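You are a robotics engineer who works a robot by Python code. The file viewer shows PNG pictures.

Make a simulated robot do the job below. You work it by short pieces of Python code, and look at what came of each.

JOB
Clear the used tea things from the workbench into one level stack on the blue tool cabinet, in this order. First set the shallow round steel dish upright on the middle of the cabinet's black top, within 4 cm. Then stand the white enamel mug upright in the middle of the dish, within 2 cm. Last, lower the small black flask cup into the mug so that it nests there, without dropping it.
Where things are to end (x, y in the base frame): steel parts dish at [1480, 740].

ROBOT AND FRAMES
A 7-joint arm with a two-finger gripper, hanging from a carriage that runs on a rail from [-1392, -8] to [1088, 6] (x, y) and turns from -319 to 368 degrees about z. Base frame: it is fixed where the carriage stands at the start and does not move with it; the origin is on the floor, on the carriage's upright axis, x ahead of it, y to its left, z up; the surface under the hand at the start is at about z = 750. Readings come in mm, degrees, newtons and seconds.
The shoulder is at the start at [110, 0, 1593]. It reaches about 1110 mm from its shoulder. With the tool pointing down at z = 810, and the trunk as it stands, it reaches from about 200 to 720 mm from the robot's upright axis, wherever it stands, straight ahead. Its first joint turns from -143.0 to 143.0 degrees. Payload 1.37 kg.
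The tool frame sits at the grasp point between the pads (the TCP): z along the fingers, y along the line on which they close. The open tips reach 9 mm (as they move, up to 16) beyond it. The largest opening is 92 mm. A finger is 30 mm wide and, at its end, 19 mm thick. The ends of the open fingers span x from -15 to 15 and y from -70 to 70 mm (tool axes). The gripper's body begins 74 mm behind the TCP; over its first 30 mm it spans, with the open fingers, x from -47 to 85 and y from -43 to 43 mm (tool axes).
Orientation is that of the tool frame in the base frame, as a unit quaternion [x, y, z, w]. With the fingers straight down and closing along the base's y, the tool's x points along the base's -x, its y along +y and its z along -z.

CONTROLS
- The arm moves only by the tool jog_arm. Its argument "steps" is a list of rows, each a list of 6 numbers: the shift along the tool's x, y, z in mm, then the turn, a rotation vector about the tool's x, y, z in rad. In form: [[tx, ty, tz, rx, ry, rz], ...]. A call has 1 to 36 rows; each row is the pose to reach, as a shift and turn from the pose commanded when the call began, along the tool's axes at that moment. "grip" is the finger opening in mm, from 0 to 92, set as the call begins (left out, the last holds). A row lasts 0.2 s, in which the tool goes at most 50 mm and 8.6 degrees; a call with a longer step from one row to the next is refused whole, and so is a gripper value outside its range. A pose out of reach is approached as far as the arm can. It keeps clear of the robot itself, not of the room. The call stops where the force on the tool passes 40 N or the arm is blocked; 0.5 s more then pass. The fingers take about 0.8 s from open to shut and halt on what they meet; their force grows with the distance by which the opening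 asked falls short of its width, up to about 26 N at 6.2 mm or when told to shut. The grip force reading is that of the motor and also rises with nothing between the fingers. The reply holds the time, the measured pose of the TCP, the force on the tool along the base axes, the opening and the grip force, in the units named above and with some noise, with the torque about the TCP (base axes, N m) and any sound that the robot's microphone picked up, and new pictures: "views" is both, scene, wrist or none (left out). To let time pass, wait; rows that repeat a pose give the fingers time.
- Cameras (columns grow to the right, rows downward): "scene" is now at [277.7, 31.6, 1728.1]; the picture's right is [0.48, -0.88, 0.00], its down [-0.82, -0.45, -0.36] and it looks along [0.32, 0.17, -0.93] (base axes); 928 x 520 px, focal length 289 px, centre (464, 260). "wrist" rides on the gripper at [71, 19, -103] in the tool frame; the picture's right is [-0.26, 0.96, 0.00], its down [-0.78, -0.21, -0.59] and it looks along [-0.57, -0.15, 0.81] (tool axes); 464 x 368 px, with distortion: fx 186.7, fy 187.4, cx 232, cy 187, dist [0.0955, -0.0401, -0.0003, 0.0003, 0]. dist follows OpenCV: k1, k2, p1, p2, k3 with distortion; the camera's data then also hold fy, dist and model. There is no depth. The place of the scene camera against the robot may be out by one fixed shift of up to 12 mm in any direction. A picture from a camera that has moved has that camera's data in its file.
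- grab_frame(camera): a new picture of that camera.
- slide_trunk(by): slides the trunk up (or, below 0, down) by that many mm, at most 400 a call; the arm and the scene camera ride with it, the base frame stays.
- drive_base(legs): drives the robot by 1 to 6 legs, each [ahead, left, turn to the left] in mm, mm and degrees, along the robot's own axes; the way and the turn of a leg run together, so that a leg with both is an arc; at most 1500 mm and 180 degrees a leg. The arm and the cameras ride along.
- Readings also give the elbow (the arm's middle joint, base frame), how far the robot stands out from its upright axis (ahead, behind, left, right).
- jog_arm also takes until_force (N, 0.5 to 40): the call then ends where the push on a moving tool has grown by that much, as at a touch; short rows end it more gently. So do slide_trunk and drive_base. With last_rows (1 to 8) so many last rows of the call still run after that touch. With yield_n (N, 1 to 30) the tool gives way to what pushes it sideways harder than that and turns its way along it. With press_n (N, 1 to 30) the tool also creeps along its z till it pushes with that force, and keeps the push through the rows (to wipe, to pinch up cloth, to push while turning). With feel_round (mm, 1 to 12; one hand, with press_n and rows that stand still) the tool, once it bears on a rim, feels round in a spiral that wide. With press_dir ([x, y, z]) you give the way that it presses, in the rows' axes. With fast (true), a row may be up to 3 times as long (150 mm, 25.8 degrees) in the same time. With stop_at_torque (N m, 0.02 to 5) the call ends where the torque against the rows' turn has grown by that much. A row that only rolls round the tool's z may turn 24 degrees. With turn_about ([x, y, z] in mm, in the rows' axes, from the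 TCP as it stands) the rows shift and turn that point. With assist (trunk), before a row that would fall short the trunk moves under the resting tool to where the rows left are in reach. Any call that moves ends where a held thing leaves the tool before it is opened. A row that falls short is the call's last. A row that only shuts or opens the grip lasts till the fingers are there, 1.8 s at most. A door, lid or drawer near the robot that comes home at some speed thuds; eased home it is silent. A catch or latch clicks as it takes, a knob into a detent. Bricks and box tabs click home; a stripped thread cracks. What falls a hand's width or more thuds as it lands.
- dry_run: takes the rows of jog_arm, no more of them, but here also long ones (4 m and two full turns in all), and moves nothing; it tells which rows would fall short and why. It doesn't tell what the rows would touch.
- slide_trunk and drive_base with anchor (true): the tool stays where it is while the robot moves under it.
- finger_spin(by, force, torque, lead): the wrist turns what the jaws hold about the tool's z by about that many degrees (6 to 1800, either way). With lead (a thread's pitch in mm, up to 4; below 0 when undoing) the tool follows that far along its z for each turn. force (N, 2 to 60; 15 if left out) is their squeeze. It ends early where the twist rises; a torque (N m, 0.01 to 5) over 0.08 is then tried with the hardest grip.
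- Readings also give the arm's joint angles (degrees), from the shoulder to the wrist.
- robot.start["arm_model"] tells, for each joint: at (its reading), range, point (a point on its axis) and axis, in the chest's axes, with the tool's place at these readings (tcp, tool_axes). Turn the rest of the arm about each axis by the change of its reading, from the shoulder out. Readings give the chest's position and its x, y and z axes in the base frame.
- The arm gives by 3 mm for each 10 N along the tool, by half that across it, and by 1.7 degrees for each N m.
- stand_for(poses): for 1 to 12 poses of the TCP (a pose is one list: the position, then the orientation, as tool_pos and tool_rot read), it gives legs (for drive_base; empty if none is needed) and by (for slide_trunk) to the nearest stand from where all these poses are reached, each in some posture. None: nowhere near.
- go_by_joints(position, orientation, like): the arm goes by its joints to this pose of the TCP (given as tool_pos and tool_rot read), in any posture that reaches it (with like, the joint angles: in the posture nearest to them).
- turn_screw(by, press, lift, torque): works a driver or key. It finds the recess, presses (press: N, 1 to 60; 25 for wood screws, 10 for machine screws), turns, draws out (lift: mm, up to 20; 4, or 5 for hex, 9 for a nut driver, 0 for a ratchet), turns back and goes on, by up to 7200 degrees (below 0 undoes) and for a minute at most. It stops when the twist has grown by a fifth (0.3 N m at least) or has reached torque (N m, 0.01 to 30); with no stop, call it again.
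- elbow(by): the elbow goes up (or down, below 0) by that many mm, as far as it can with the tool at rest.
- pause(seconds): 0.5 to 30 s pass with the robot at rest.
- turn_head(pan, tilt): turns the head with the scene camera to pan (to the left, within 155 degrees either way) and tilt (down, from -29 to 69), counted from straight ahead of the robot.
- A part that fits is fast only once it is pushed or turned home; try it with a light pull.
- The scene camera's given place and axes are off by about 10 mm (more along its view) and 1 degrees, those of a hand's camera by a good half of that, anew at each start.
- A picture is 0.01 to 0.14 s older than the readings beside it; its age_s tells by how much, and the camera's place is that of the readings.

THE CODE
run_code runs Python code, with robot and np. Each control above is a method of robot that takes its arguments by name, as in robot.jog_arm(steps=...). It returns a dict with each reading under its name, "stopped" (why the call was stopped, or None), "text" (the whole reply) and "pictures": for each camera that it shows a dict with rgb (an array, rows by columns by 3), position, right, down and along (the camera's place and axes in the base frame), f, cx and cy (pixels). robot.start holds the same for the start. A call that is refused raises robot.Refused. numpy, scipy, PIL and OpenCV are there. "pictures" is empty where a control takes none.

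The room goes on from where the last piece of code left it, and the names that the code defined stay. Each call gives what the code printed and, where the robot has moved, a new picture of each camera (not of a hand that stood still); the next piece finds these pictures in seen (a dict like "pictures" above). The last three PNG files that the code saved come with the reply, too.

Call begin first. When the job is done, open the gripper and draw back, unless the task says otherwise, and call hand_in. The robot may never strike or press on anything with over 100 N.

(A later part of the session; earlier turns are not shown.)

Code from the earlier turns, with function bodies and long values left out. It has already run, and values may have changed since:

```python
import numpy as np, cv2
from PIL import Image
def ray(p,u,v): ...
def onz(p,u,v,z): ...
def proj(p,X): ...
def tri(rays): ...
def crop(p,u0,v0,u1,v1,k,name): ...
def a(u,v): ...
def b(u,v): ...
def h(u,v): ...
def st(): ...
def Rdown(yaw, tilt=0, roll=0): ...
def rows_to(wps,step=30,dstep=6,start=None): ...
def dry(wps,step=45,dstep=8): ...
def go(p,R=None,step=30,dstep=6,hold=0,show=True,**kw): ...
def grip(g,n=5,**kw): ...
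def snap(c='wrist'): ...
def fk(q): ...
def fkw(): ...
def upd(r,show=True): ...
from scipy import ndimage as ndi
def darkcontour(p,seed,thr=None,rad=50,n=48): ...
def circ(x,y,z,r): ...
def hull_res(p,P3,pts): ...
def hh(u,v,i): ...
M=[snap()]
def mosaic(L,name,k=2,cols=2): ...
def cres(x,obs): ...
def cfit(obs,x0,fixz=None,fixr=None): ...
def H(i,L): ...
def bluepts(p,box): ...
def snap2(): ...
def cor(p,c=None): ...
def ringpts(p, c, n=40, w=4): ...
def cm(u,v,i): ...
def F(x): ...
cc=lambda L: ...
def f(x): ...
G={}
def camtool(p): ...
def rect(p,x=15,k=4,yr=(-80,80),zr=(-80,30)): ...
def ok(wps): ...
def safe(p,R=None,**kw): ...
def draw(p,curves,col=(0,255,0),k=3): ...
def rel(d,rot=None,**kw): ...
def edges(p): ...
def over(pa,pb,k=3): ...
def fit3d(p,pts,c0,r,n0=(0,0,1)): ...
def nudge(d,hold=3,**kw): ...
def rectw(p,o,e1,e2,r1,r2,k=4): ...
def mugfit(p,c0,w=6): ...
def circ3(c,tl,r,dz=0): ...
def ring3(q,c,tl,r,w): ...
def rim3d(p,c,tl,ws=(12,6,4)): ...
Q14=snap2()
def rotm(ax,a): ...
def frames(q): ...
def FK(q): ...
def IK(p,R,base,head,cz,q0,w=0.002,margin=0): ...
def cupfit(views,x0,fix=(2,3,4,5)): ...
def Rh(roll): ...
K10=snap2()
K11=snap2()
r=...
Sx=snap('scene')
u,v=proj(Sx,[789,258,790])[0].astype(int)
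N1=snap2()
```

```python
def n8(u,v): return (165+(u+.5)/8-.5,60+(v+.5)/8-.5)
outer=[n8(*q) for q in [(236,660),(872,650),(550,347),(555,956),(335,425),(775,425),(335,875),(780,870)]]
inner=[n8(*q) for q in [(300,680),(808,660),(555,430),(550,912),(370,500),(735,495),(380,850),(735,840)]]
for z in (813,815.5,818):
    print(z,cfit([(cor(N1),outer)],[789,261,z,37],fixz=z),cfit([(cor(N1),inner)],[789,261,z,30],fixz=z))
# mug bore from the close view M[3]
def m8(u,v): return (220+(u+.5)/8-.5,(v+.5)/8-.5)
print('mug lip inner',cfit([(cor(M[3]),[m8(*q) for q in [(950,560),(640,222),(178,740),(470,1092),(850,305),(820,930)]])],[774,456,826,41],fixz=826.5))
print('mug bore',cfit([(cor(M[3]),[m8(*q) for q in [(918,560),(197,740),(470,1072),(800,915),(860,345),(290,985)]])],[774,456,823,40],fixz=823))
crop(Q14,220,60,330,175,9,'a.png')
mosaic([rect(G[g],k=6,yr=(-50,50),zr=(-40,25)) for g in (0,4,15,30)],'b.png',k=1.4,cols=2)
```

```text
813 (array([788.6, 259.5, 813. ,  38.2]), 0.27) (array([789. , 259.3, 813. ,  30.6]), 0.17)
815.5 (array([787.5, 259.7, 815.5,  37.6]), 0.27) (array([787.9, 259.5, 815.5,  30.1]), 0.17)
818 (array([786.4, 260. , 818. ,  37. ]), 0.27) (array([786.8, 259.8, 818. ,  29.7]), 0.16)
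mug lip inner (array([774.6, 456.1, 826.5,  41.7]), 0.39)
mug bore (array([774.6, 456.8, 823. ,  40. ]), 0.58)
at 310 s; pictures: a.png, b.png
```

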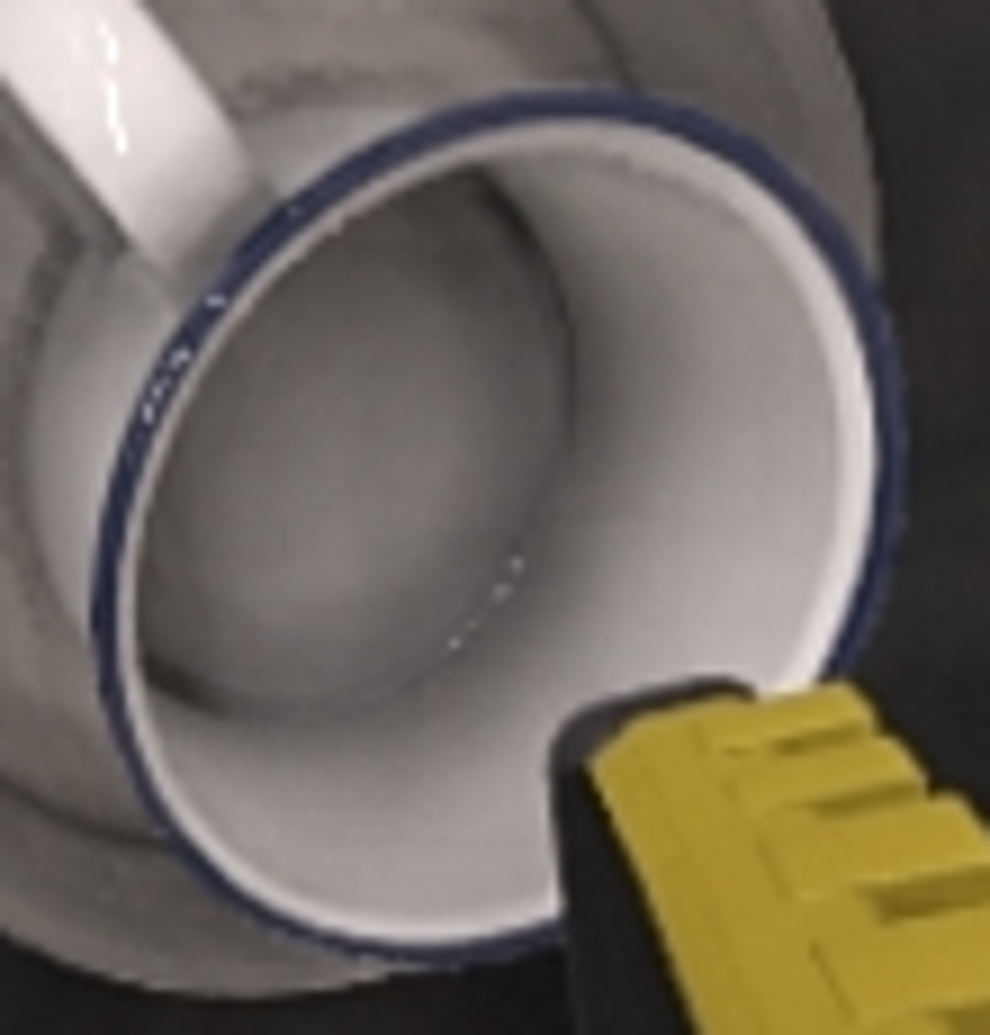

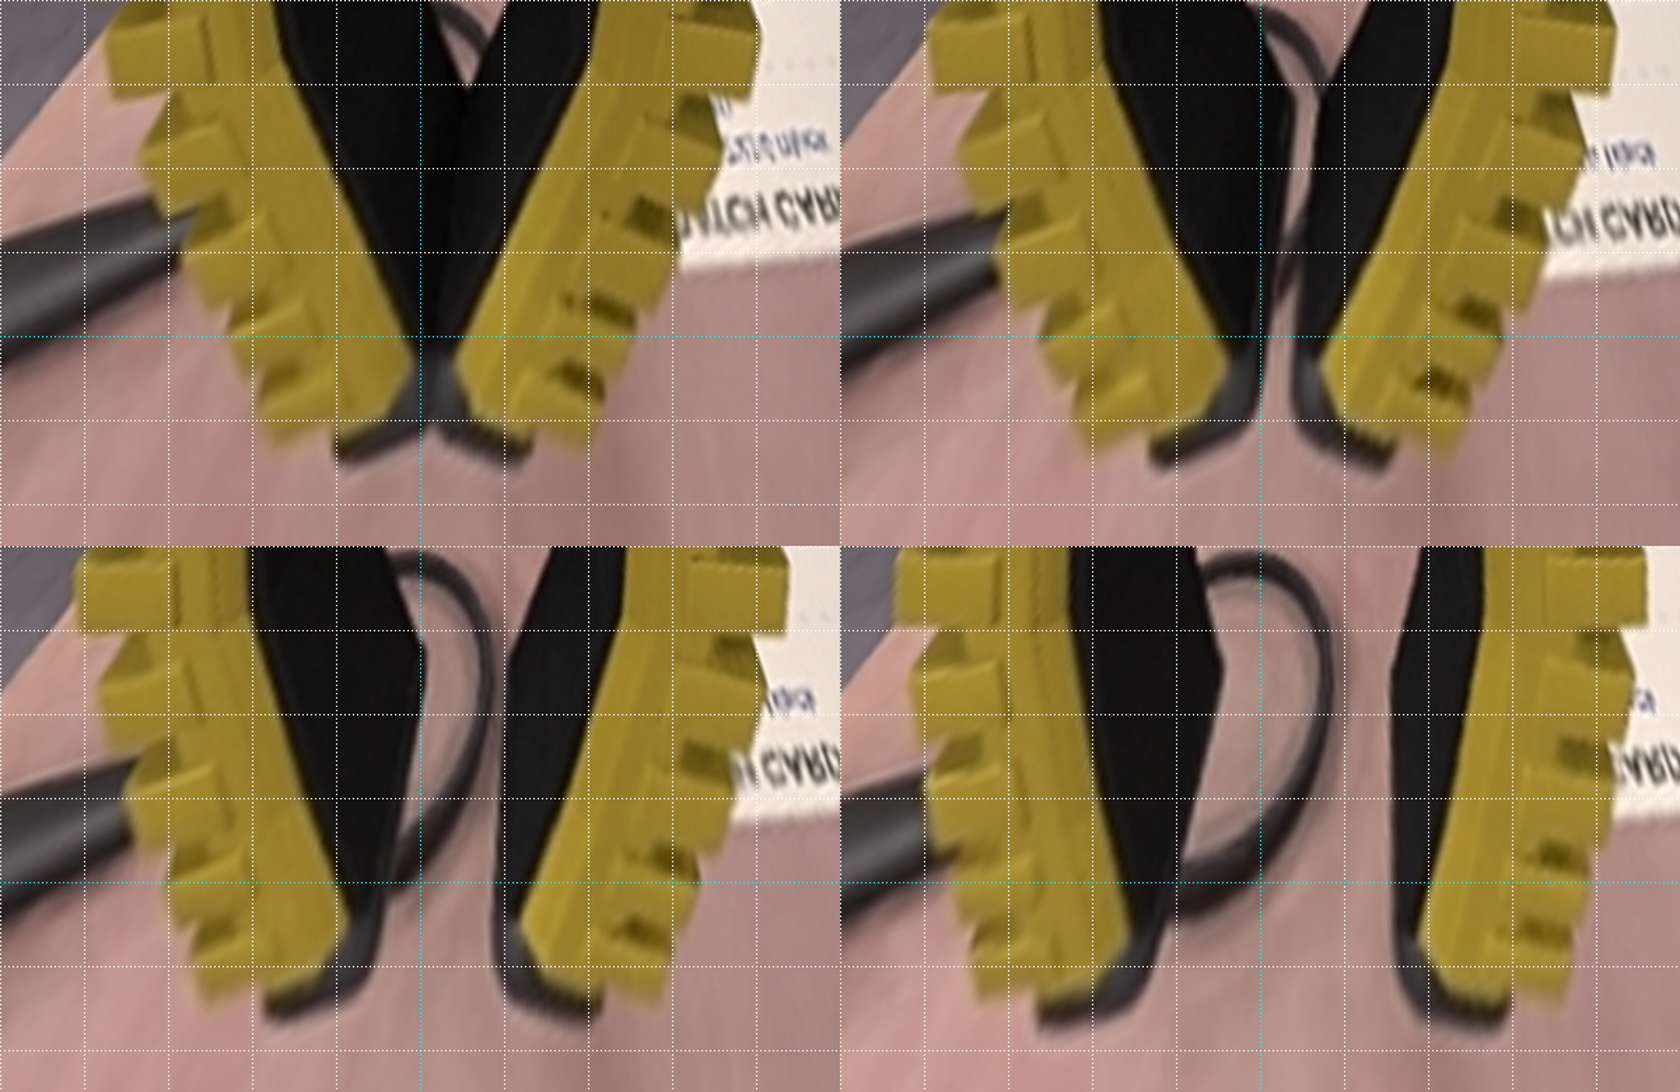

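```python
def Rl(yaw,lean=7): return Rdown(yaw,-lean)
print(Rl(0).as_matrix()[:,2].round(3).tolist())
for cz in (1550,1500,1450,1400):
    print(cz,[(lambda t:(t[0].round(0).astype(int).tolist(),round(float(t[1]),1)))(IK([1481,744,z],Rl(62),(1082,6),62,cz,np.array([0,25,0,8,0,-32,0.]))) for z in (1040,1135)])
safe([787.5,259.6,845],Rl(0),step=8,grip=0,hold=4)
N2=snap2()
mosaic([draw(N2,[circ(787.7,259.6,815.5,37.6),circ(787.7,259.6,815.5,30.2)],k=3)],'a.png',k=1,cols=1)
```

```text
[0.122, 0.0, -0.993]
1550 [([0, 25, 0, 2, 0, -26, -1], 0.0), ([0, 23, 0, 10, 0, -34, -1], 0.0)]
1500 [([0, 23, 0, 8, 0, -31, -1], 0.0), ([0, 24, 0, 11, 0, -37, -1], 0.0)]
1450 [([0, 23, 0, 10, 0, -34, -1], 0.0), ([0, 25, 0, 12, 0, -39, -1], 0.0)]
1400 [([0, 24, 0, 11, 0, -37, -1], 0.0), ([-14, 28, 10, 10, 3, -39, -5], 0.0)]
t 312.2 pos [786.5 259.2 845. ] z [0.13, -0.002, -0.992] x [-0.992, -0.002, -0.13] F [0.7, -0.2, -0.1] M [-0.01, -0.01, 0.0] open 0.0 16.4 stop None
   q [-66.4, -2.6, 25.7, 27.8, 43.8, -31.6, 81.7] elbow [716.1, 36.1, 1131.6] base [412.3, -0.8, -0.6] trunk [-442.0, 139.0]
   >> mean force: [0.03, 0.18, -0.61]
   >> joints allow a turn about the tool's z of: [160.0, -260.0]
at 312 s; pictures: scene, wrist, a.png
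```

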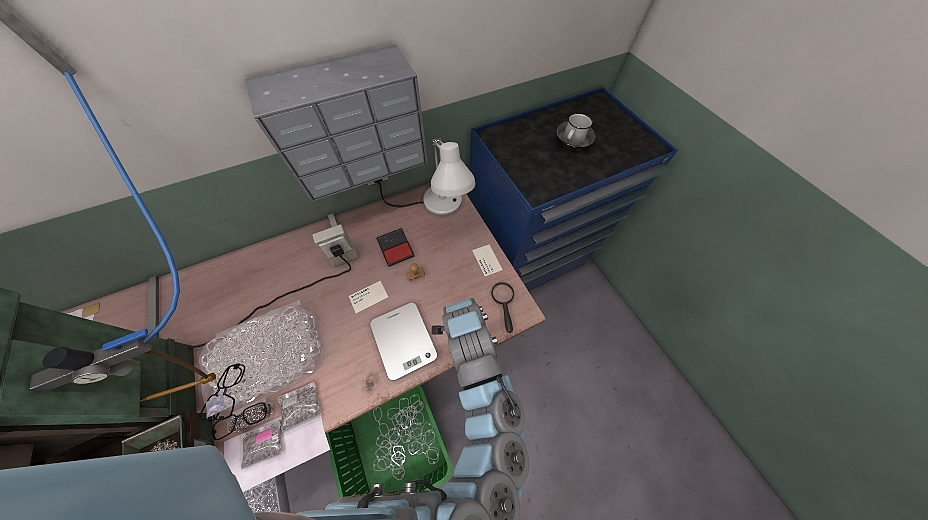

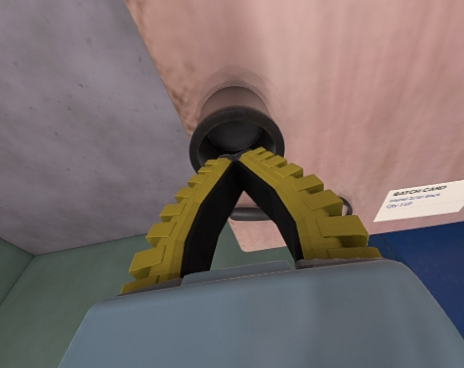

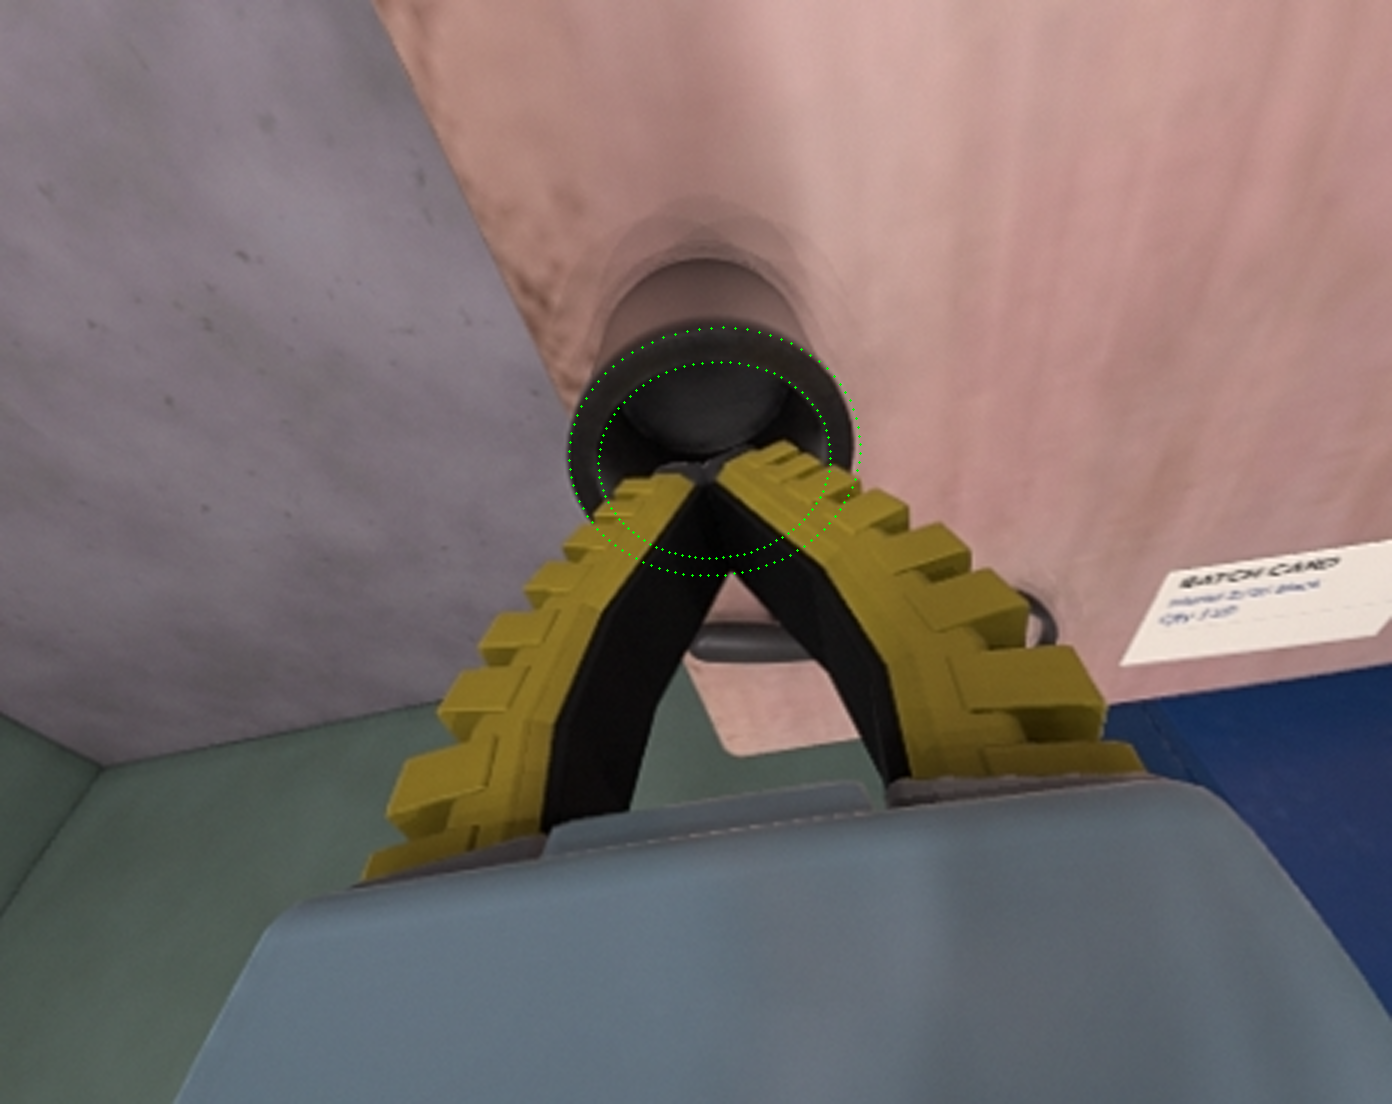

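```python
safe([786,259,818],Rl(0),step=2,until_force=2.5,hold=2)
N3=snap2()
for g in (4,8,12,16,20,24):
    r=upd(robot.jog_arm(steps=[[0]*6]*4,grip=g),show=False);print(g,r['opening'],r['grasp_force'],r['mean force'],r['tool_pos'])
    if g-r['opening']>5: break
N4=snap2()
mosaic([N3,N4],'a.png',k=2)
```

```text
t 315.6 pos [787.7 257.8 817.3] z [0.118, 0.0, -0.993] x [-0.993, -0.002, -0.118] F [0.3, 0.2, -0.8] M [-0.01, 0.01, 0.0] open 0.0 16.6 stop None
   q [-70.0, -2.8, 24.4, 26.1, 41.4, -30.0, 80.1] elbow [713.2, 41.7, 1116.3] base [412.3, -0.8, -0.6] trunk [-442.0, 139.0]
   >> mean force: [0.29, -0.42, -0.5]
   >> joints allow a turn about the tool's z of: [160.0, -260.0]
   >> mean force: [0.1, -0.01, 0.17]
   >> joints allow a turn about the tool's z of: [160.0, -260.0]
4 3.9 4.4 [0.1, -0.01, 0.17] [787.9, 257.7, 817.6]
   >> mean force: [-0.32, 0.03, -0.3]
   >> joints allow a turn about the tool's z of: [160.0, -260.0]
8 6.4 0.0 [-0.32, 0.03, -0.3] [787.8, 257.7, 817.5]
   >> mean force: [0.03, -0.05, -0.49]
   >> joints allow a turn about the tool's z of: [160.0, -260.0]
12 7.7 0.0 [0.03, -0.05, -0.49] [787.8, 257.6, 817.3]
   >> mean force: [0.02, 0.03, -0.51]
   >> joints allow a turn about the tool's z of: [160.0, -260.0]
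16 9.3 0.1 [0.02, 0.03, -0.51] [787.7, 257.6, 817.1]
at 330 s; pictures: scene, wrist, a.png
```

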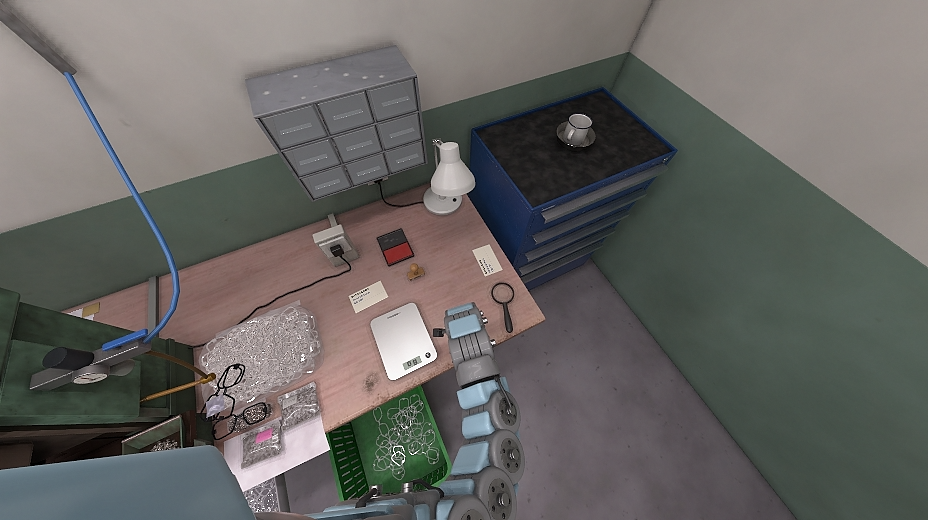

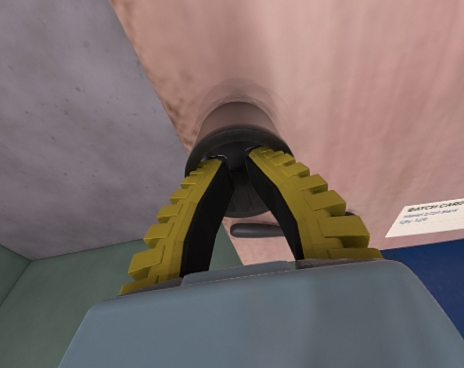

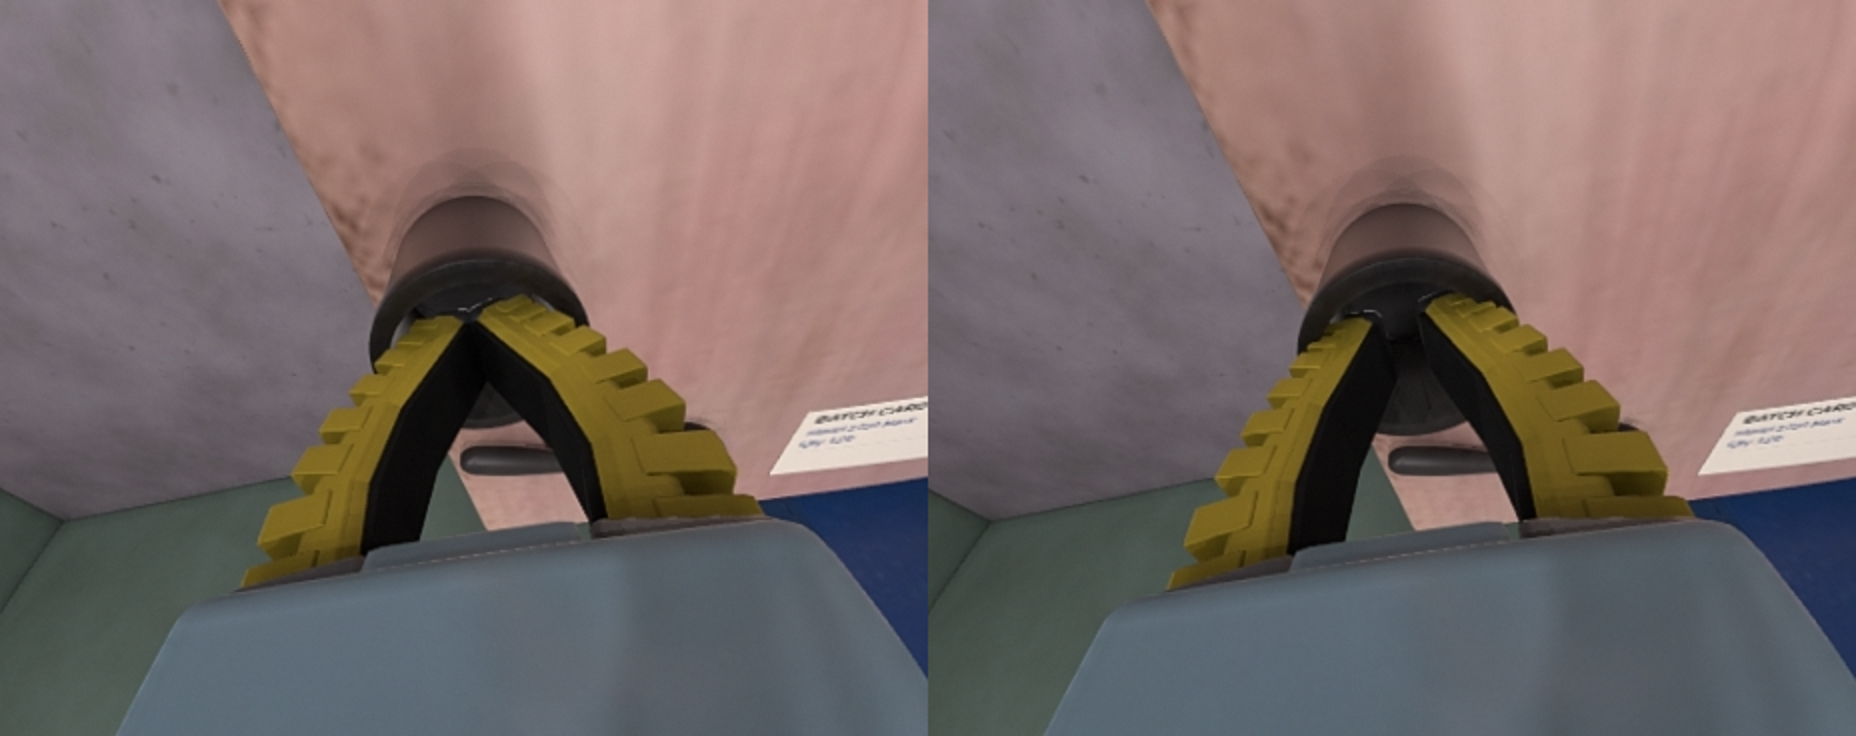

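```python
rel([0,0,6],step=2,hold=3)
N5=snap2()
upd(robot.pause(seconds=5))
N6=snap2()
def cr(im,k): return im[int(80*k):int(240*k),int(160*k):int(320*k)]
mosaic([cr(over(N3,N4,5),5),cr(over(N4,N5,5),5),cr(over(N5,N6,5),5),cr(cv2.resize(N6['rgb'],None,fx=5,fy=5,interpolation=cv2.INTER_CUBIC),5)],'a.png',k=1)
```

```text
t 333.1 pos [786.3 259.1 822.8] z [0.118, 0.0, -0.993] x [-0.993, -0.002, -0.118] F [-0.2, -0.6, -0.6] M [-0.01, 0.0, 0.04] open 9.3 0.1 stop None
   q [-69.0, -2.7, 24.5, 26.4, 41.8, -30.4, 80.1] elbow [717.2, 40.0, 1121.4] base [412.3, -0.8, -0.6] trunk [-442.0, 139.0]
   >> mean force: [0.02, 0.02, -0.6]
   >> joints allow a turn about the tool's z of: [160.0, -260.0]
t 338.1 pos [786.3 259.1 822.8] z [0.118, 0.0, -0.993] x [-0.993, -0.002, -0.118] F [-0.1, 1.0, -0.4] M [-0.01, -0.01, 0.0] open 9.9 0.0 stop None
   q [-69.0, -2.7, 24.5, 26.4, 41.8, -30.4, 80.1] elbow [717.2, 40.0, 1121.4] base [412.3, -0.8, -0.6] trunk [-442.0, 139.0]
   >> mean force: [0.1, -0.06, -0.52]
at 338 s; pictures: scene, wrist, a.png
```

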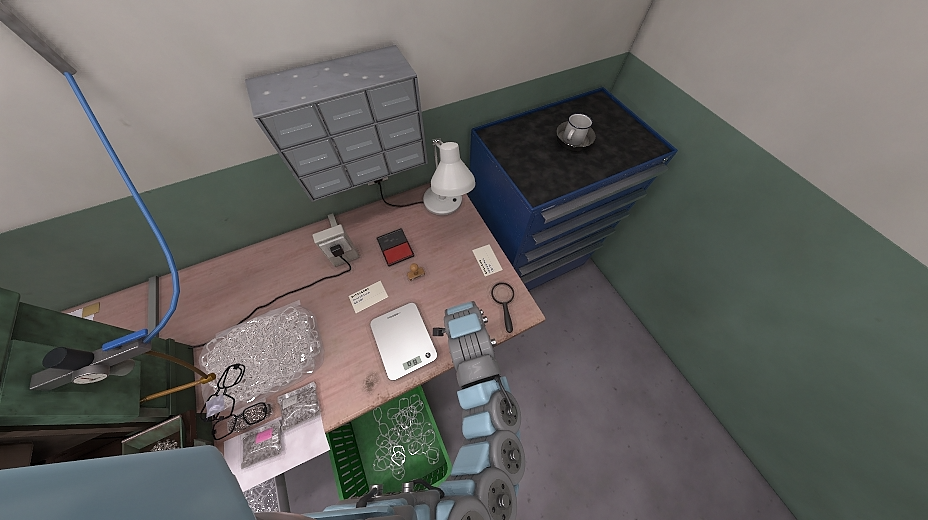

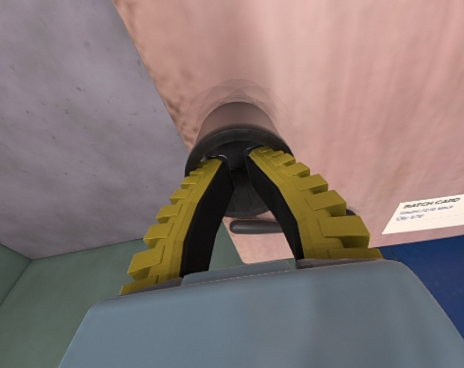

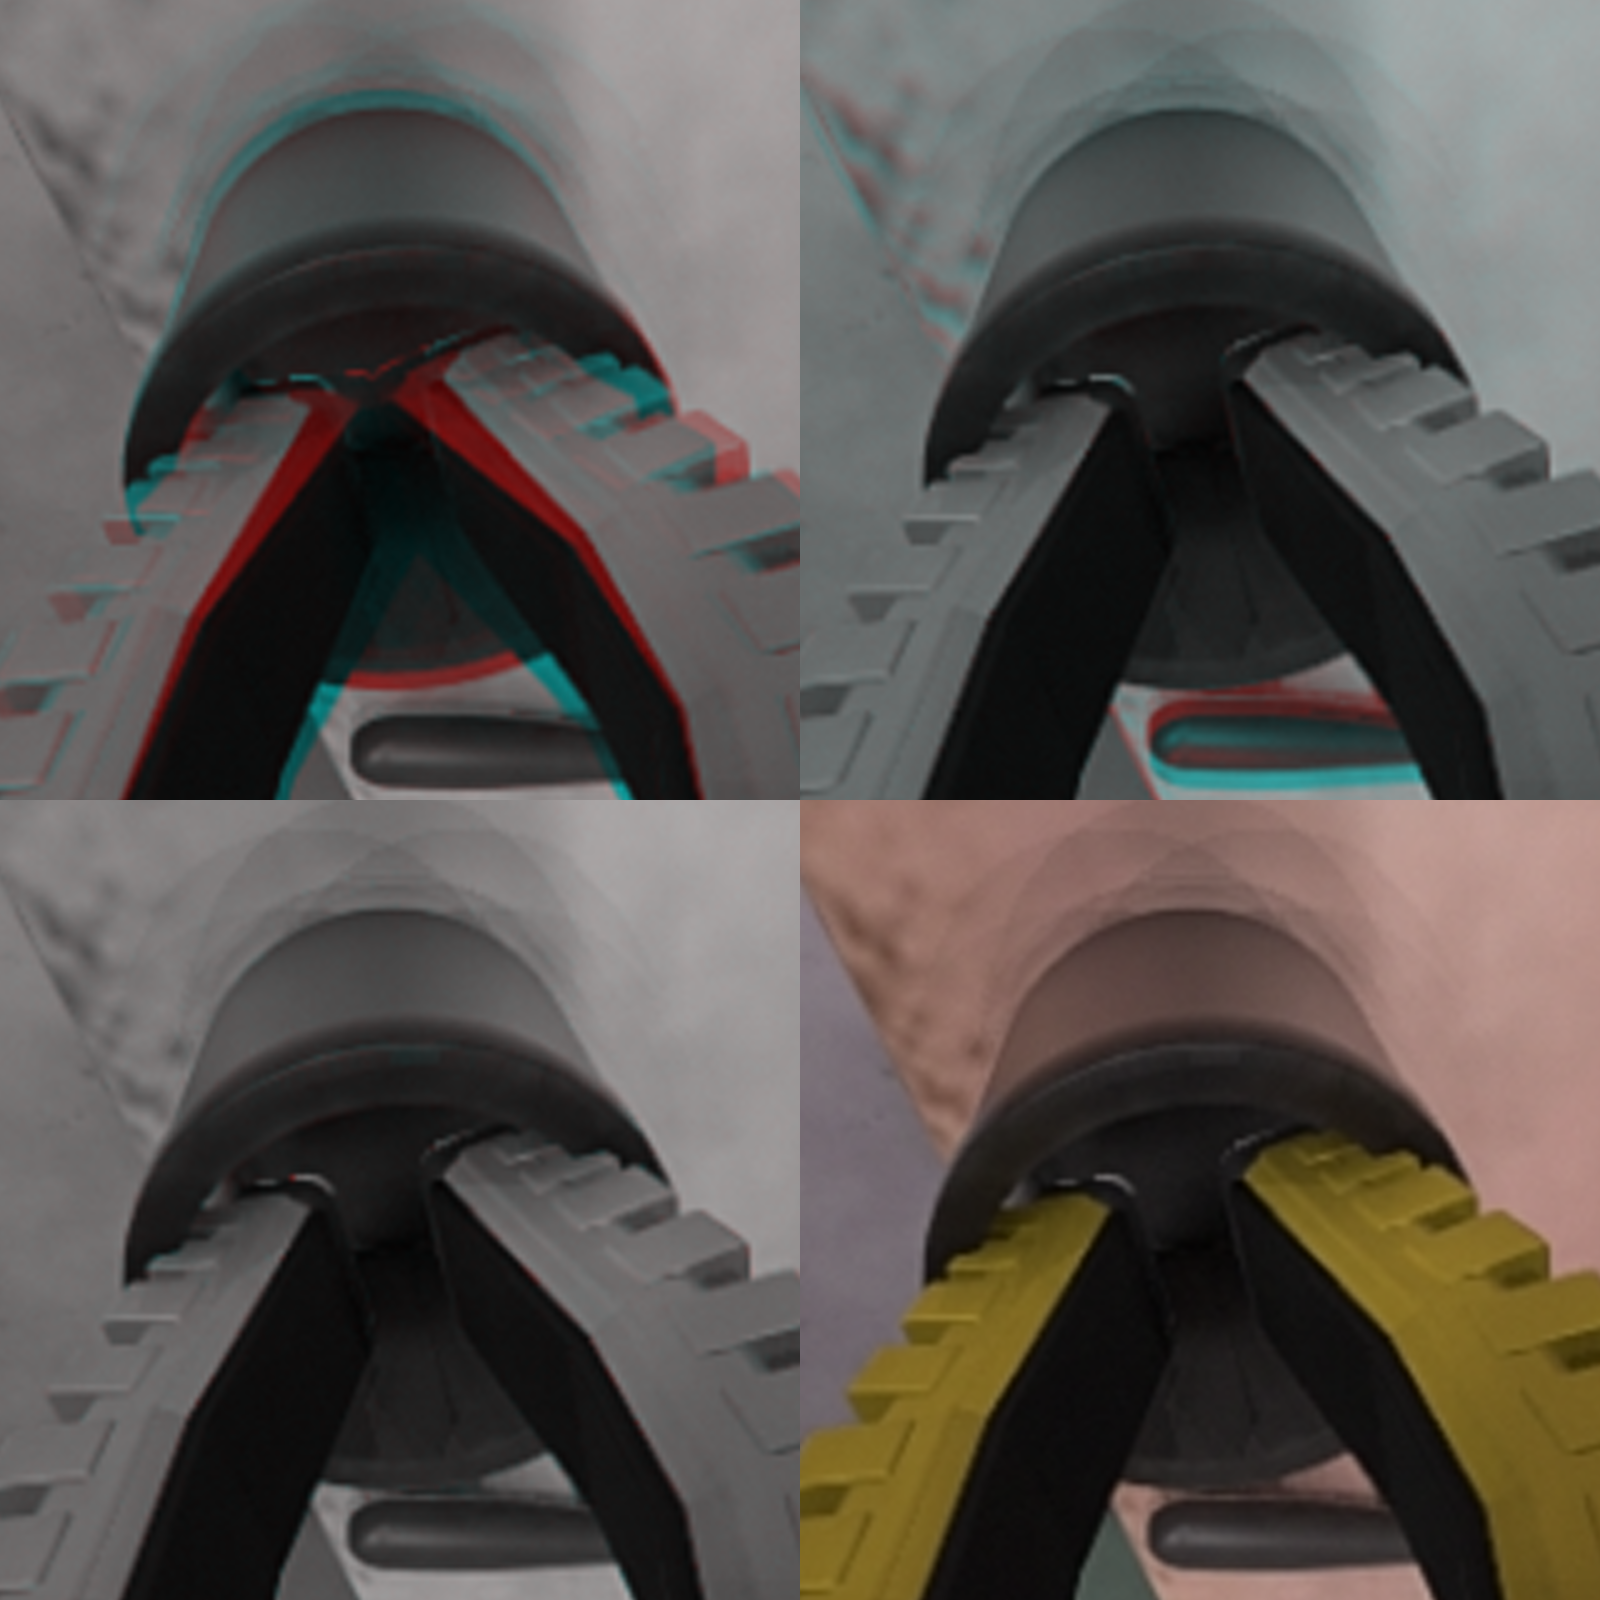

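```python
rel([0,80,4],step=10)
R=st()[1]
rows=[list(R.inv().apply(d))+[0,0,0] for d in ([30,0,0],[0,0,0],[-30,0,0],[0,0,0],[0,30,0],[0,0,0],[0,0,25],[0,0,0],[0,0,0],[0,0,0])]
upd(robot.jog_arm(steps=[[float(v) for v in r_] for r_ in rows]))
N7=snap2()
upd(robot.pause(seconds=25))
N8=snap2()
mosaic([cr(over(N6,N7,5),5),cr(over(N7,N8,5),5)],'a.png',k=1)
im=cv2.resize(N8['rgb'][90:230,170:310],None,fx=8,fy=8,interpolation=cv2.INTER_CUBIC).astype(float)
Image.fromarray(np.clip(255*(im/255)**0.6,0,255).astype(np.uint8)).save('b.png')
```

```text
t 342.5 pos [785.7 340.6 828.8] z [0.118, 0.0, -0.993] x [-0.993, -0.002, -0.118] F [-0.3, 0.9, -1.5] M [-0.05, -0.01, 0.0] open 9.9 0.1 stop None
   q [-78.6, 0.8, 21.6, 23.2, 36.7, -31.1, 79.6] elbow [708.3, 119.0, 1114.3] base [412.3, -0.8, -0.6] trunk [-442.0, 139.0]
   >> joints allow a turn about the tool's z of: [140.0, -260.0]
t 344.9 pos [786.6 341.4 826.9] z [0.118, 0.0, -0.993] x [-0.993, -0.002, -0.118] F [-0.4, -0.7, -0.4] M [-0.01, 0.01, 0.03] open 9.9 0.0 stop None
   q [-78.9, 0.8, 21.6, 23.1, 36.7, -31.0, 79.6] elbow [710.2, 121.1, 1117.1] base [412.3, -0.8, -0.6] trunk [-442.0, 139.0]
   >> mean force: [-0.22, 0.06, -1.21]
   >> joints allow a turn about the tool's z of: [140.0, -260.0]
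t 369.9 pos [786.5 341.4 826.9] z [0.118, 0.0, -0.993] x [-0.993, -0.002, -0.118] F [0.1, -0.4, -1.1] M [0.02, -0.03, -0.02] open 10.9 0.1 stop None
   q [-78.9, 0.8, 21.6, 23.1, 36.7, -31.0, 79.6] elbow [710.2, 121.1, 1117.1] base [412.3, -0.8, -0.6] trunk [-442.0, 139.0]
   >> mean force: [0.01, -0.01, -0.45]
at 370 s; pictures: scene, wrist, a.png, b.png
```

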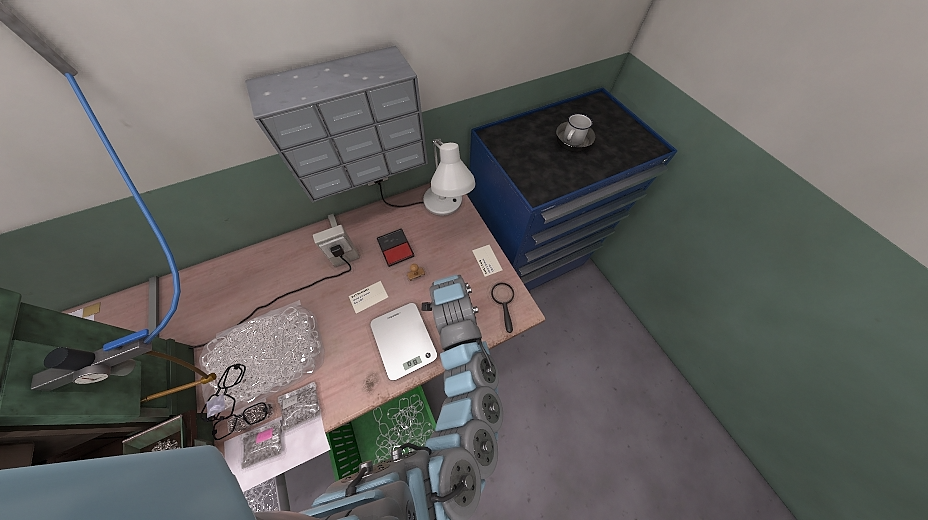

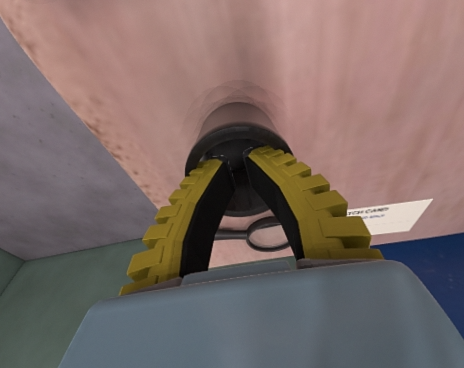

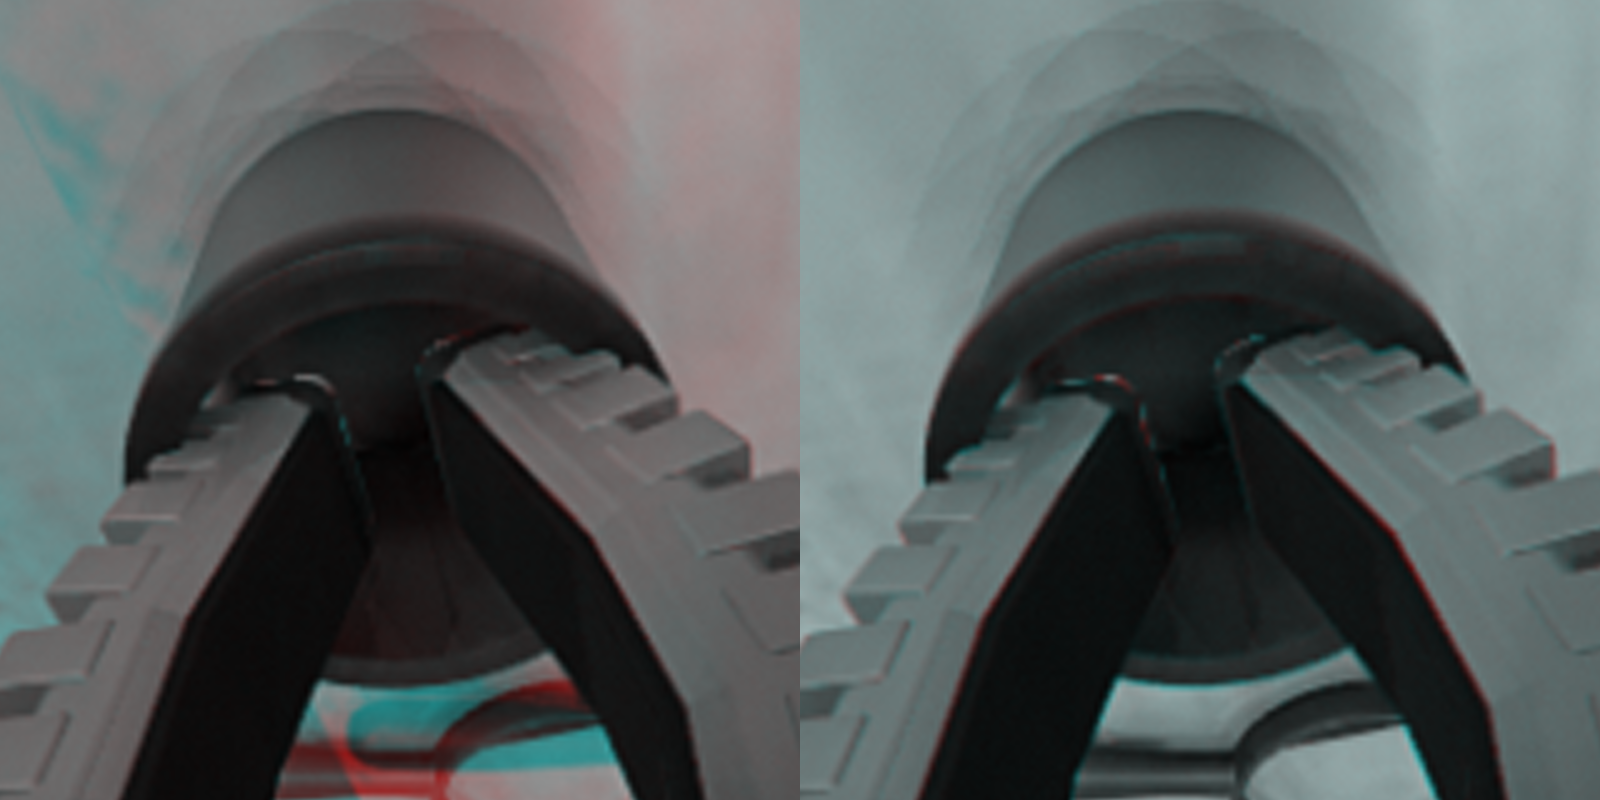

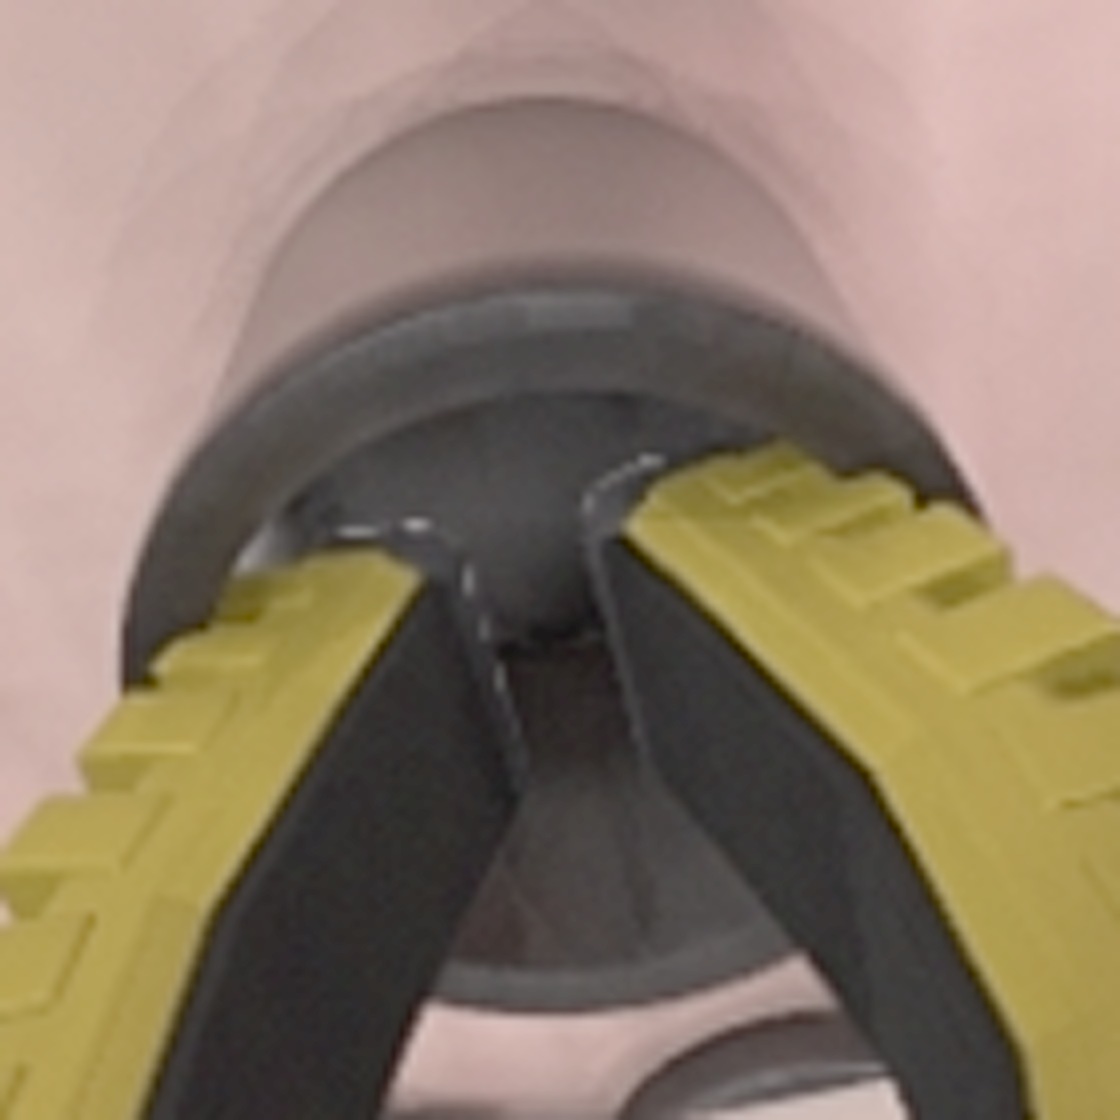

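```python
r=rel([0,0,-14],step=0.8,until_force=1.8)
upd(robot.pause(seconds=0.6))
N9=snap2()
grip(0,n=3)
N10=snap2()
rel([0,0,22],step=3,until_force=2.5)
safe([786,341,870],Rdown(0),step=8,grip=92,hold=3)
N11=snap2()
def rimpts(p,c,r,w=5,n=60,sign=1):
    # strongest dark-to-light step outward near the projected circle
    q=cor(p);g=p['rgb'].astype(float)[...,0];t=np.linspace(0,2*np.pi,n,endpoint=False)
    P=proj(q,np.stack([c[0]+r*np.cos(t),c[1]+r*np.sin(t),c[2]+0*t],1));cen=P.mean(0);out=[]
    for p_ in P:
        d=(p_-cen)/np.linalg.norm(p_-cen);ss=np.arange(-w,w+.01,.25);U=p_[None]+ss[:,None]*d
        val=ndi.gaussian_filter1d(ndi.map_coordinates(g,[U[:,1],U[:,0]],order=1),2,order=1)*sign
        i=np.argmax(val)
        if 2<i<len(ss)-3 and val[i]>1.0: out.append(U[i])
    return np.array(out)
def cuprim(p,c):
    c=list(c[:3])+[37.5]
    for w in (8,4):
        pts=rimpts(p,c,37.5,w);c,e=cfit([(cor(p),pts)],c,fixz=c[2])
    return c,e,len(pts)
c,e,n=cuprim(N11,[787,341,815.5]);print(c,e,n);CU=c
mosaic([over(N9,N10,2),draw(N11,[circ(*c)],k=2)],'a.png',k=1)
```

```text
t 372.8 pos [786.8 339.5 818.8] z [0.116, 0.0, -0.993] x [-0.993, -0.002, -0.116] F [-0.7, 0.2, 0.2] M [0.01, 0.05, 0.0] open 10.9 0.1 stop stopped in row 12: the force on the tool changed by as much as was asked; the commanded pose now lies on the row's line, as far along as the tool got
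   q [-79.4, 0.8, 21.4, 22.7, 36.1, -30.5, 79.1] elbow [710.5, 119.0, 1113.3] base [412.3, -0.8, -0.6] trunk [-443.0, 138.0]
   >> joints allow a turn about the tool's z of: [140.0, -260.0]
   >> stopped in row 12: the force on the tool changed by as much as was asked; the commanded pose now lies on the row's line, as far along as the tool got
t 373.4 pos [786.8 339.5 818.8] z [0.116, 0.0, -0.993] x [-0.993, -0.002, -0.116] F [0.0, 0.3, 0.2] M [0.01, 0.0, 0.0] open 10.9 0.1 stop None
   q [-79.4, 0.8, 21.4, 22.7, 36.1, -30.5, 79.1] elbow [710.5, 119.0, 1113.3] base [412.3, -0.8, -0.6] trunk [-443.0, 138.0]
   >> mean force: [0.18, -0.06, -0.29]
t 374.4 pos [786.4 339.5 818.8] z [0.116, 0.0, -0.993] x [-0.993, -0.002, -0.116] F [-0.1, -0.3, -0.4] M [0.01, -0.02, 0.02] open 0.0 17.2 stop None
   q [-79.4, 0.8, 21.3, 22.7, 36.1, -30.5, 79.1] elbow [709.2, 121.1, 1112.5] base [412.3, -0.8, -0.6] trunk [-443.0, 138.0]
   >> mean force: [-0.04, 0.28, 0.09]
   >> joints allow a turn about the tool's z of: [140.0, -260.0]
t 376.3 pos [786.8 339.3 840.5] z [0.116, 0.0, -0.993] x [-0.993, -0.002, -0.116] F [0.2, -0.6, 1.3] M [-0.01, 0.01, 0.02] open 0.0 16.4 stop None
   q [-76.6, 0.8, 21.7, 24.1, 37.1, -32.0, 79.7] elbow [710.2, 118.6, 1120.5] base [412.3, -0.8, -0.6] trunk [-443.0, 138.0]
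   >> joints allow a turn about the tool's z of: [140.0, -260.0]
t 377.9 pos [785.6 340.5 870.8] z [0.0, -0.002, -1.0] x [-1.0, -0.002, 0.0] F [-1.9, -0.9, -1.0] M [0.01, 0.03, 0.02] open 92.1 0.0 stop None
   q [-69.4, 2.2, 21.0, 24.9, 43.2, -34.6, 75.5] elbow [731.3, 120.2, 1134.5] base [412.3, -0.8, -0.6] trunk [-443.0, 138.0]
   >> mean force: [0.09, 0.05, 0.21]
   >> joints allow a turn about the tool's z of: [140.0, -250.0]
[785.7 341.2 815.5  37.4] 0.17 60
at 378 s; pictures: scene, wrist, a.png
```

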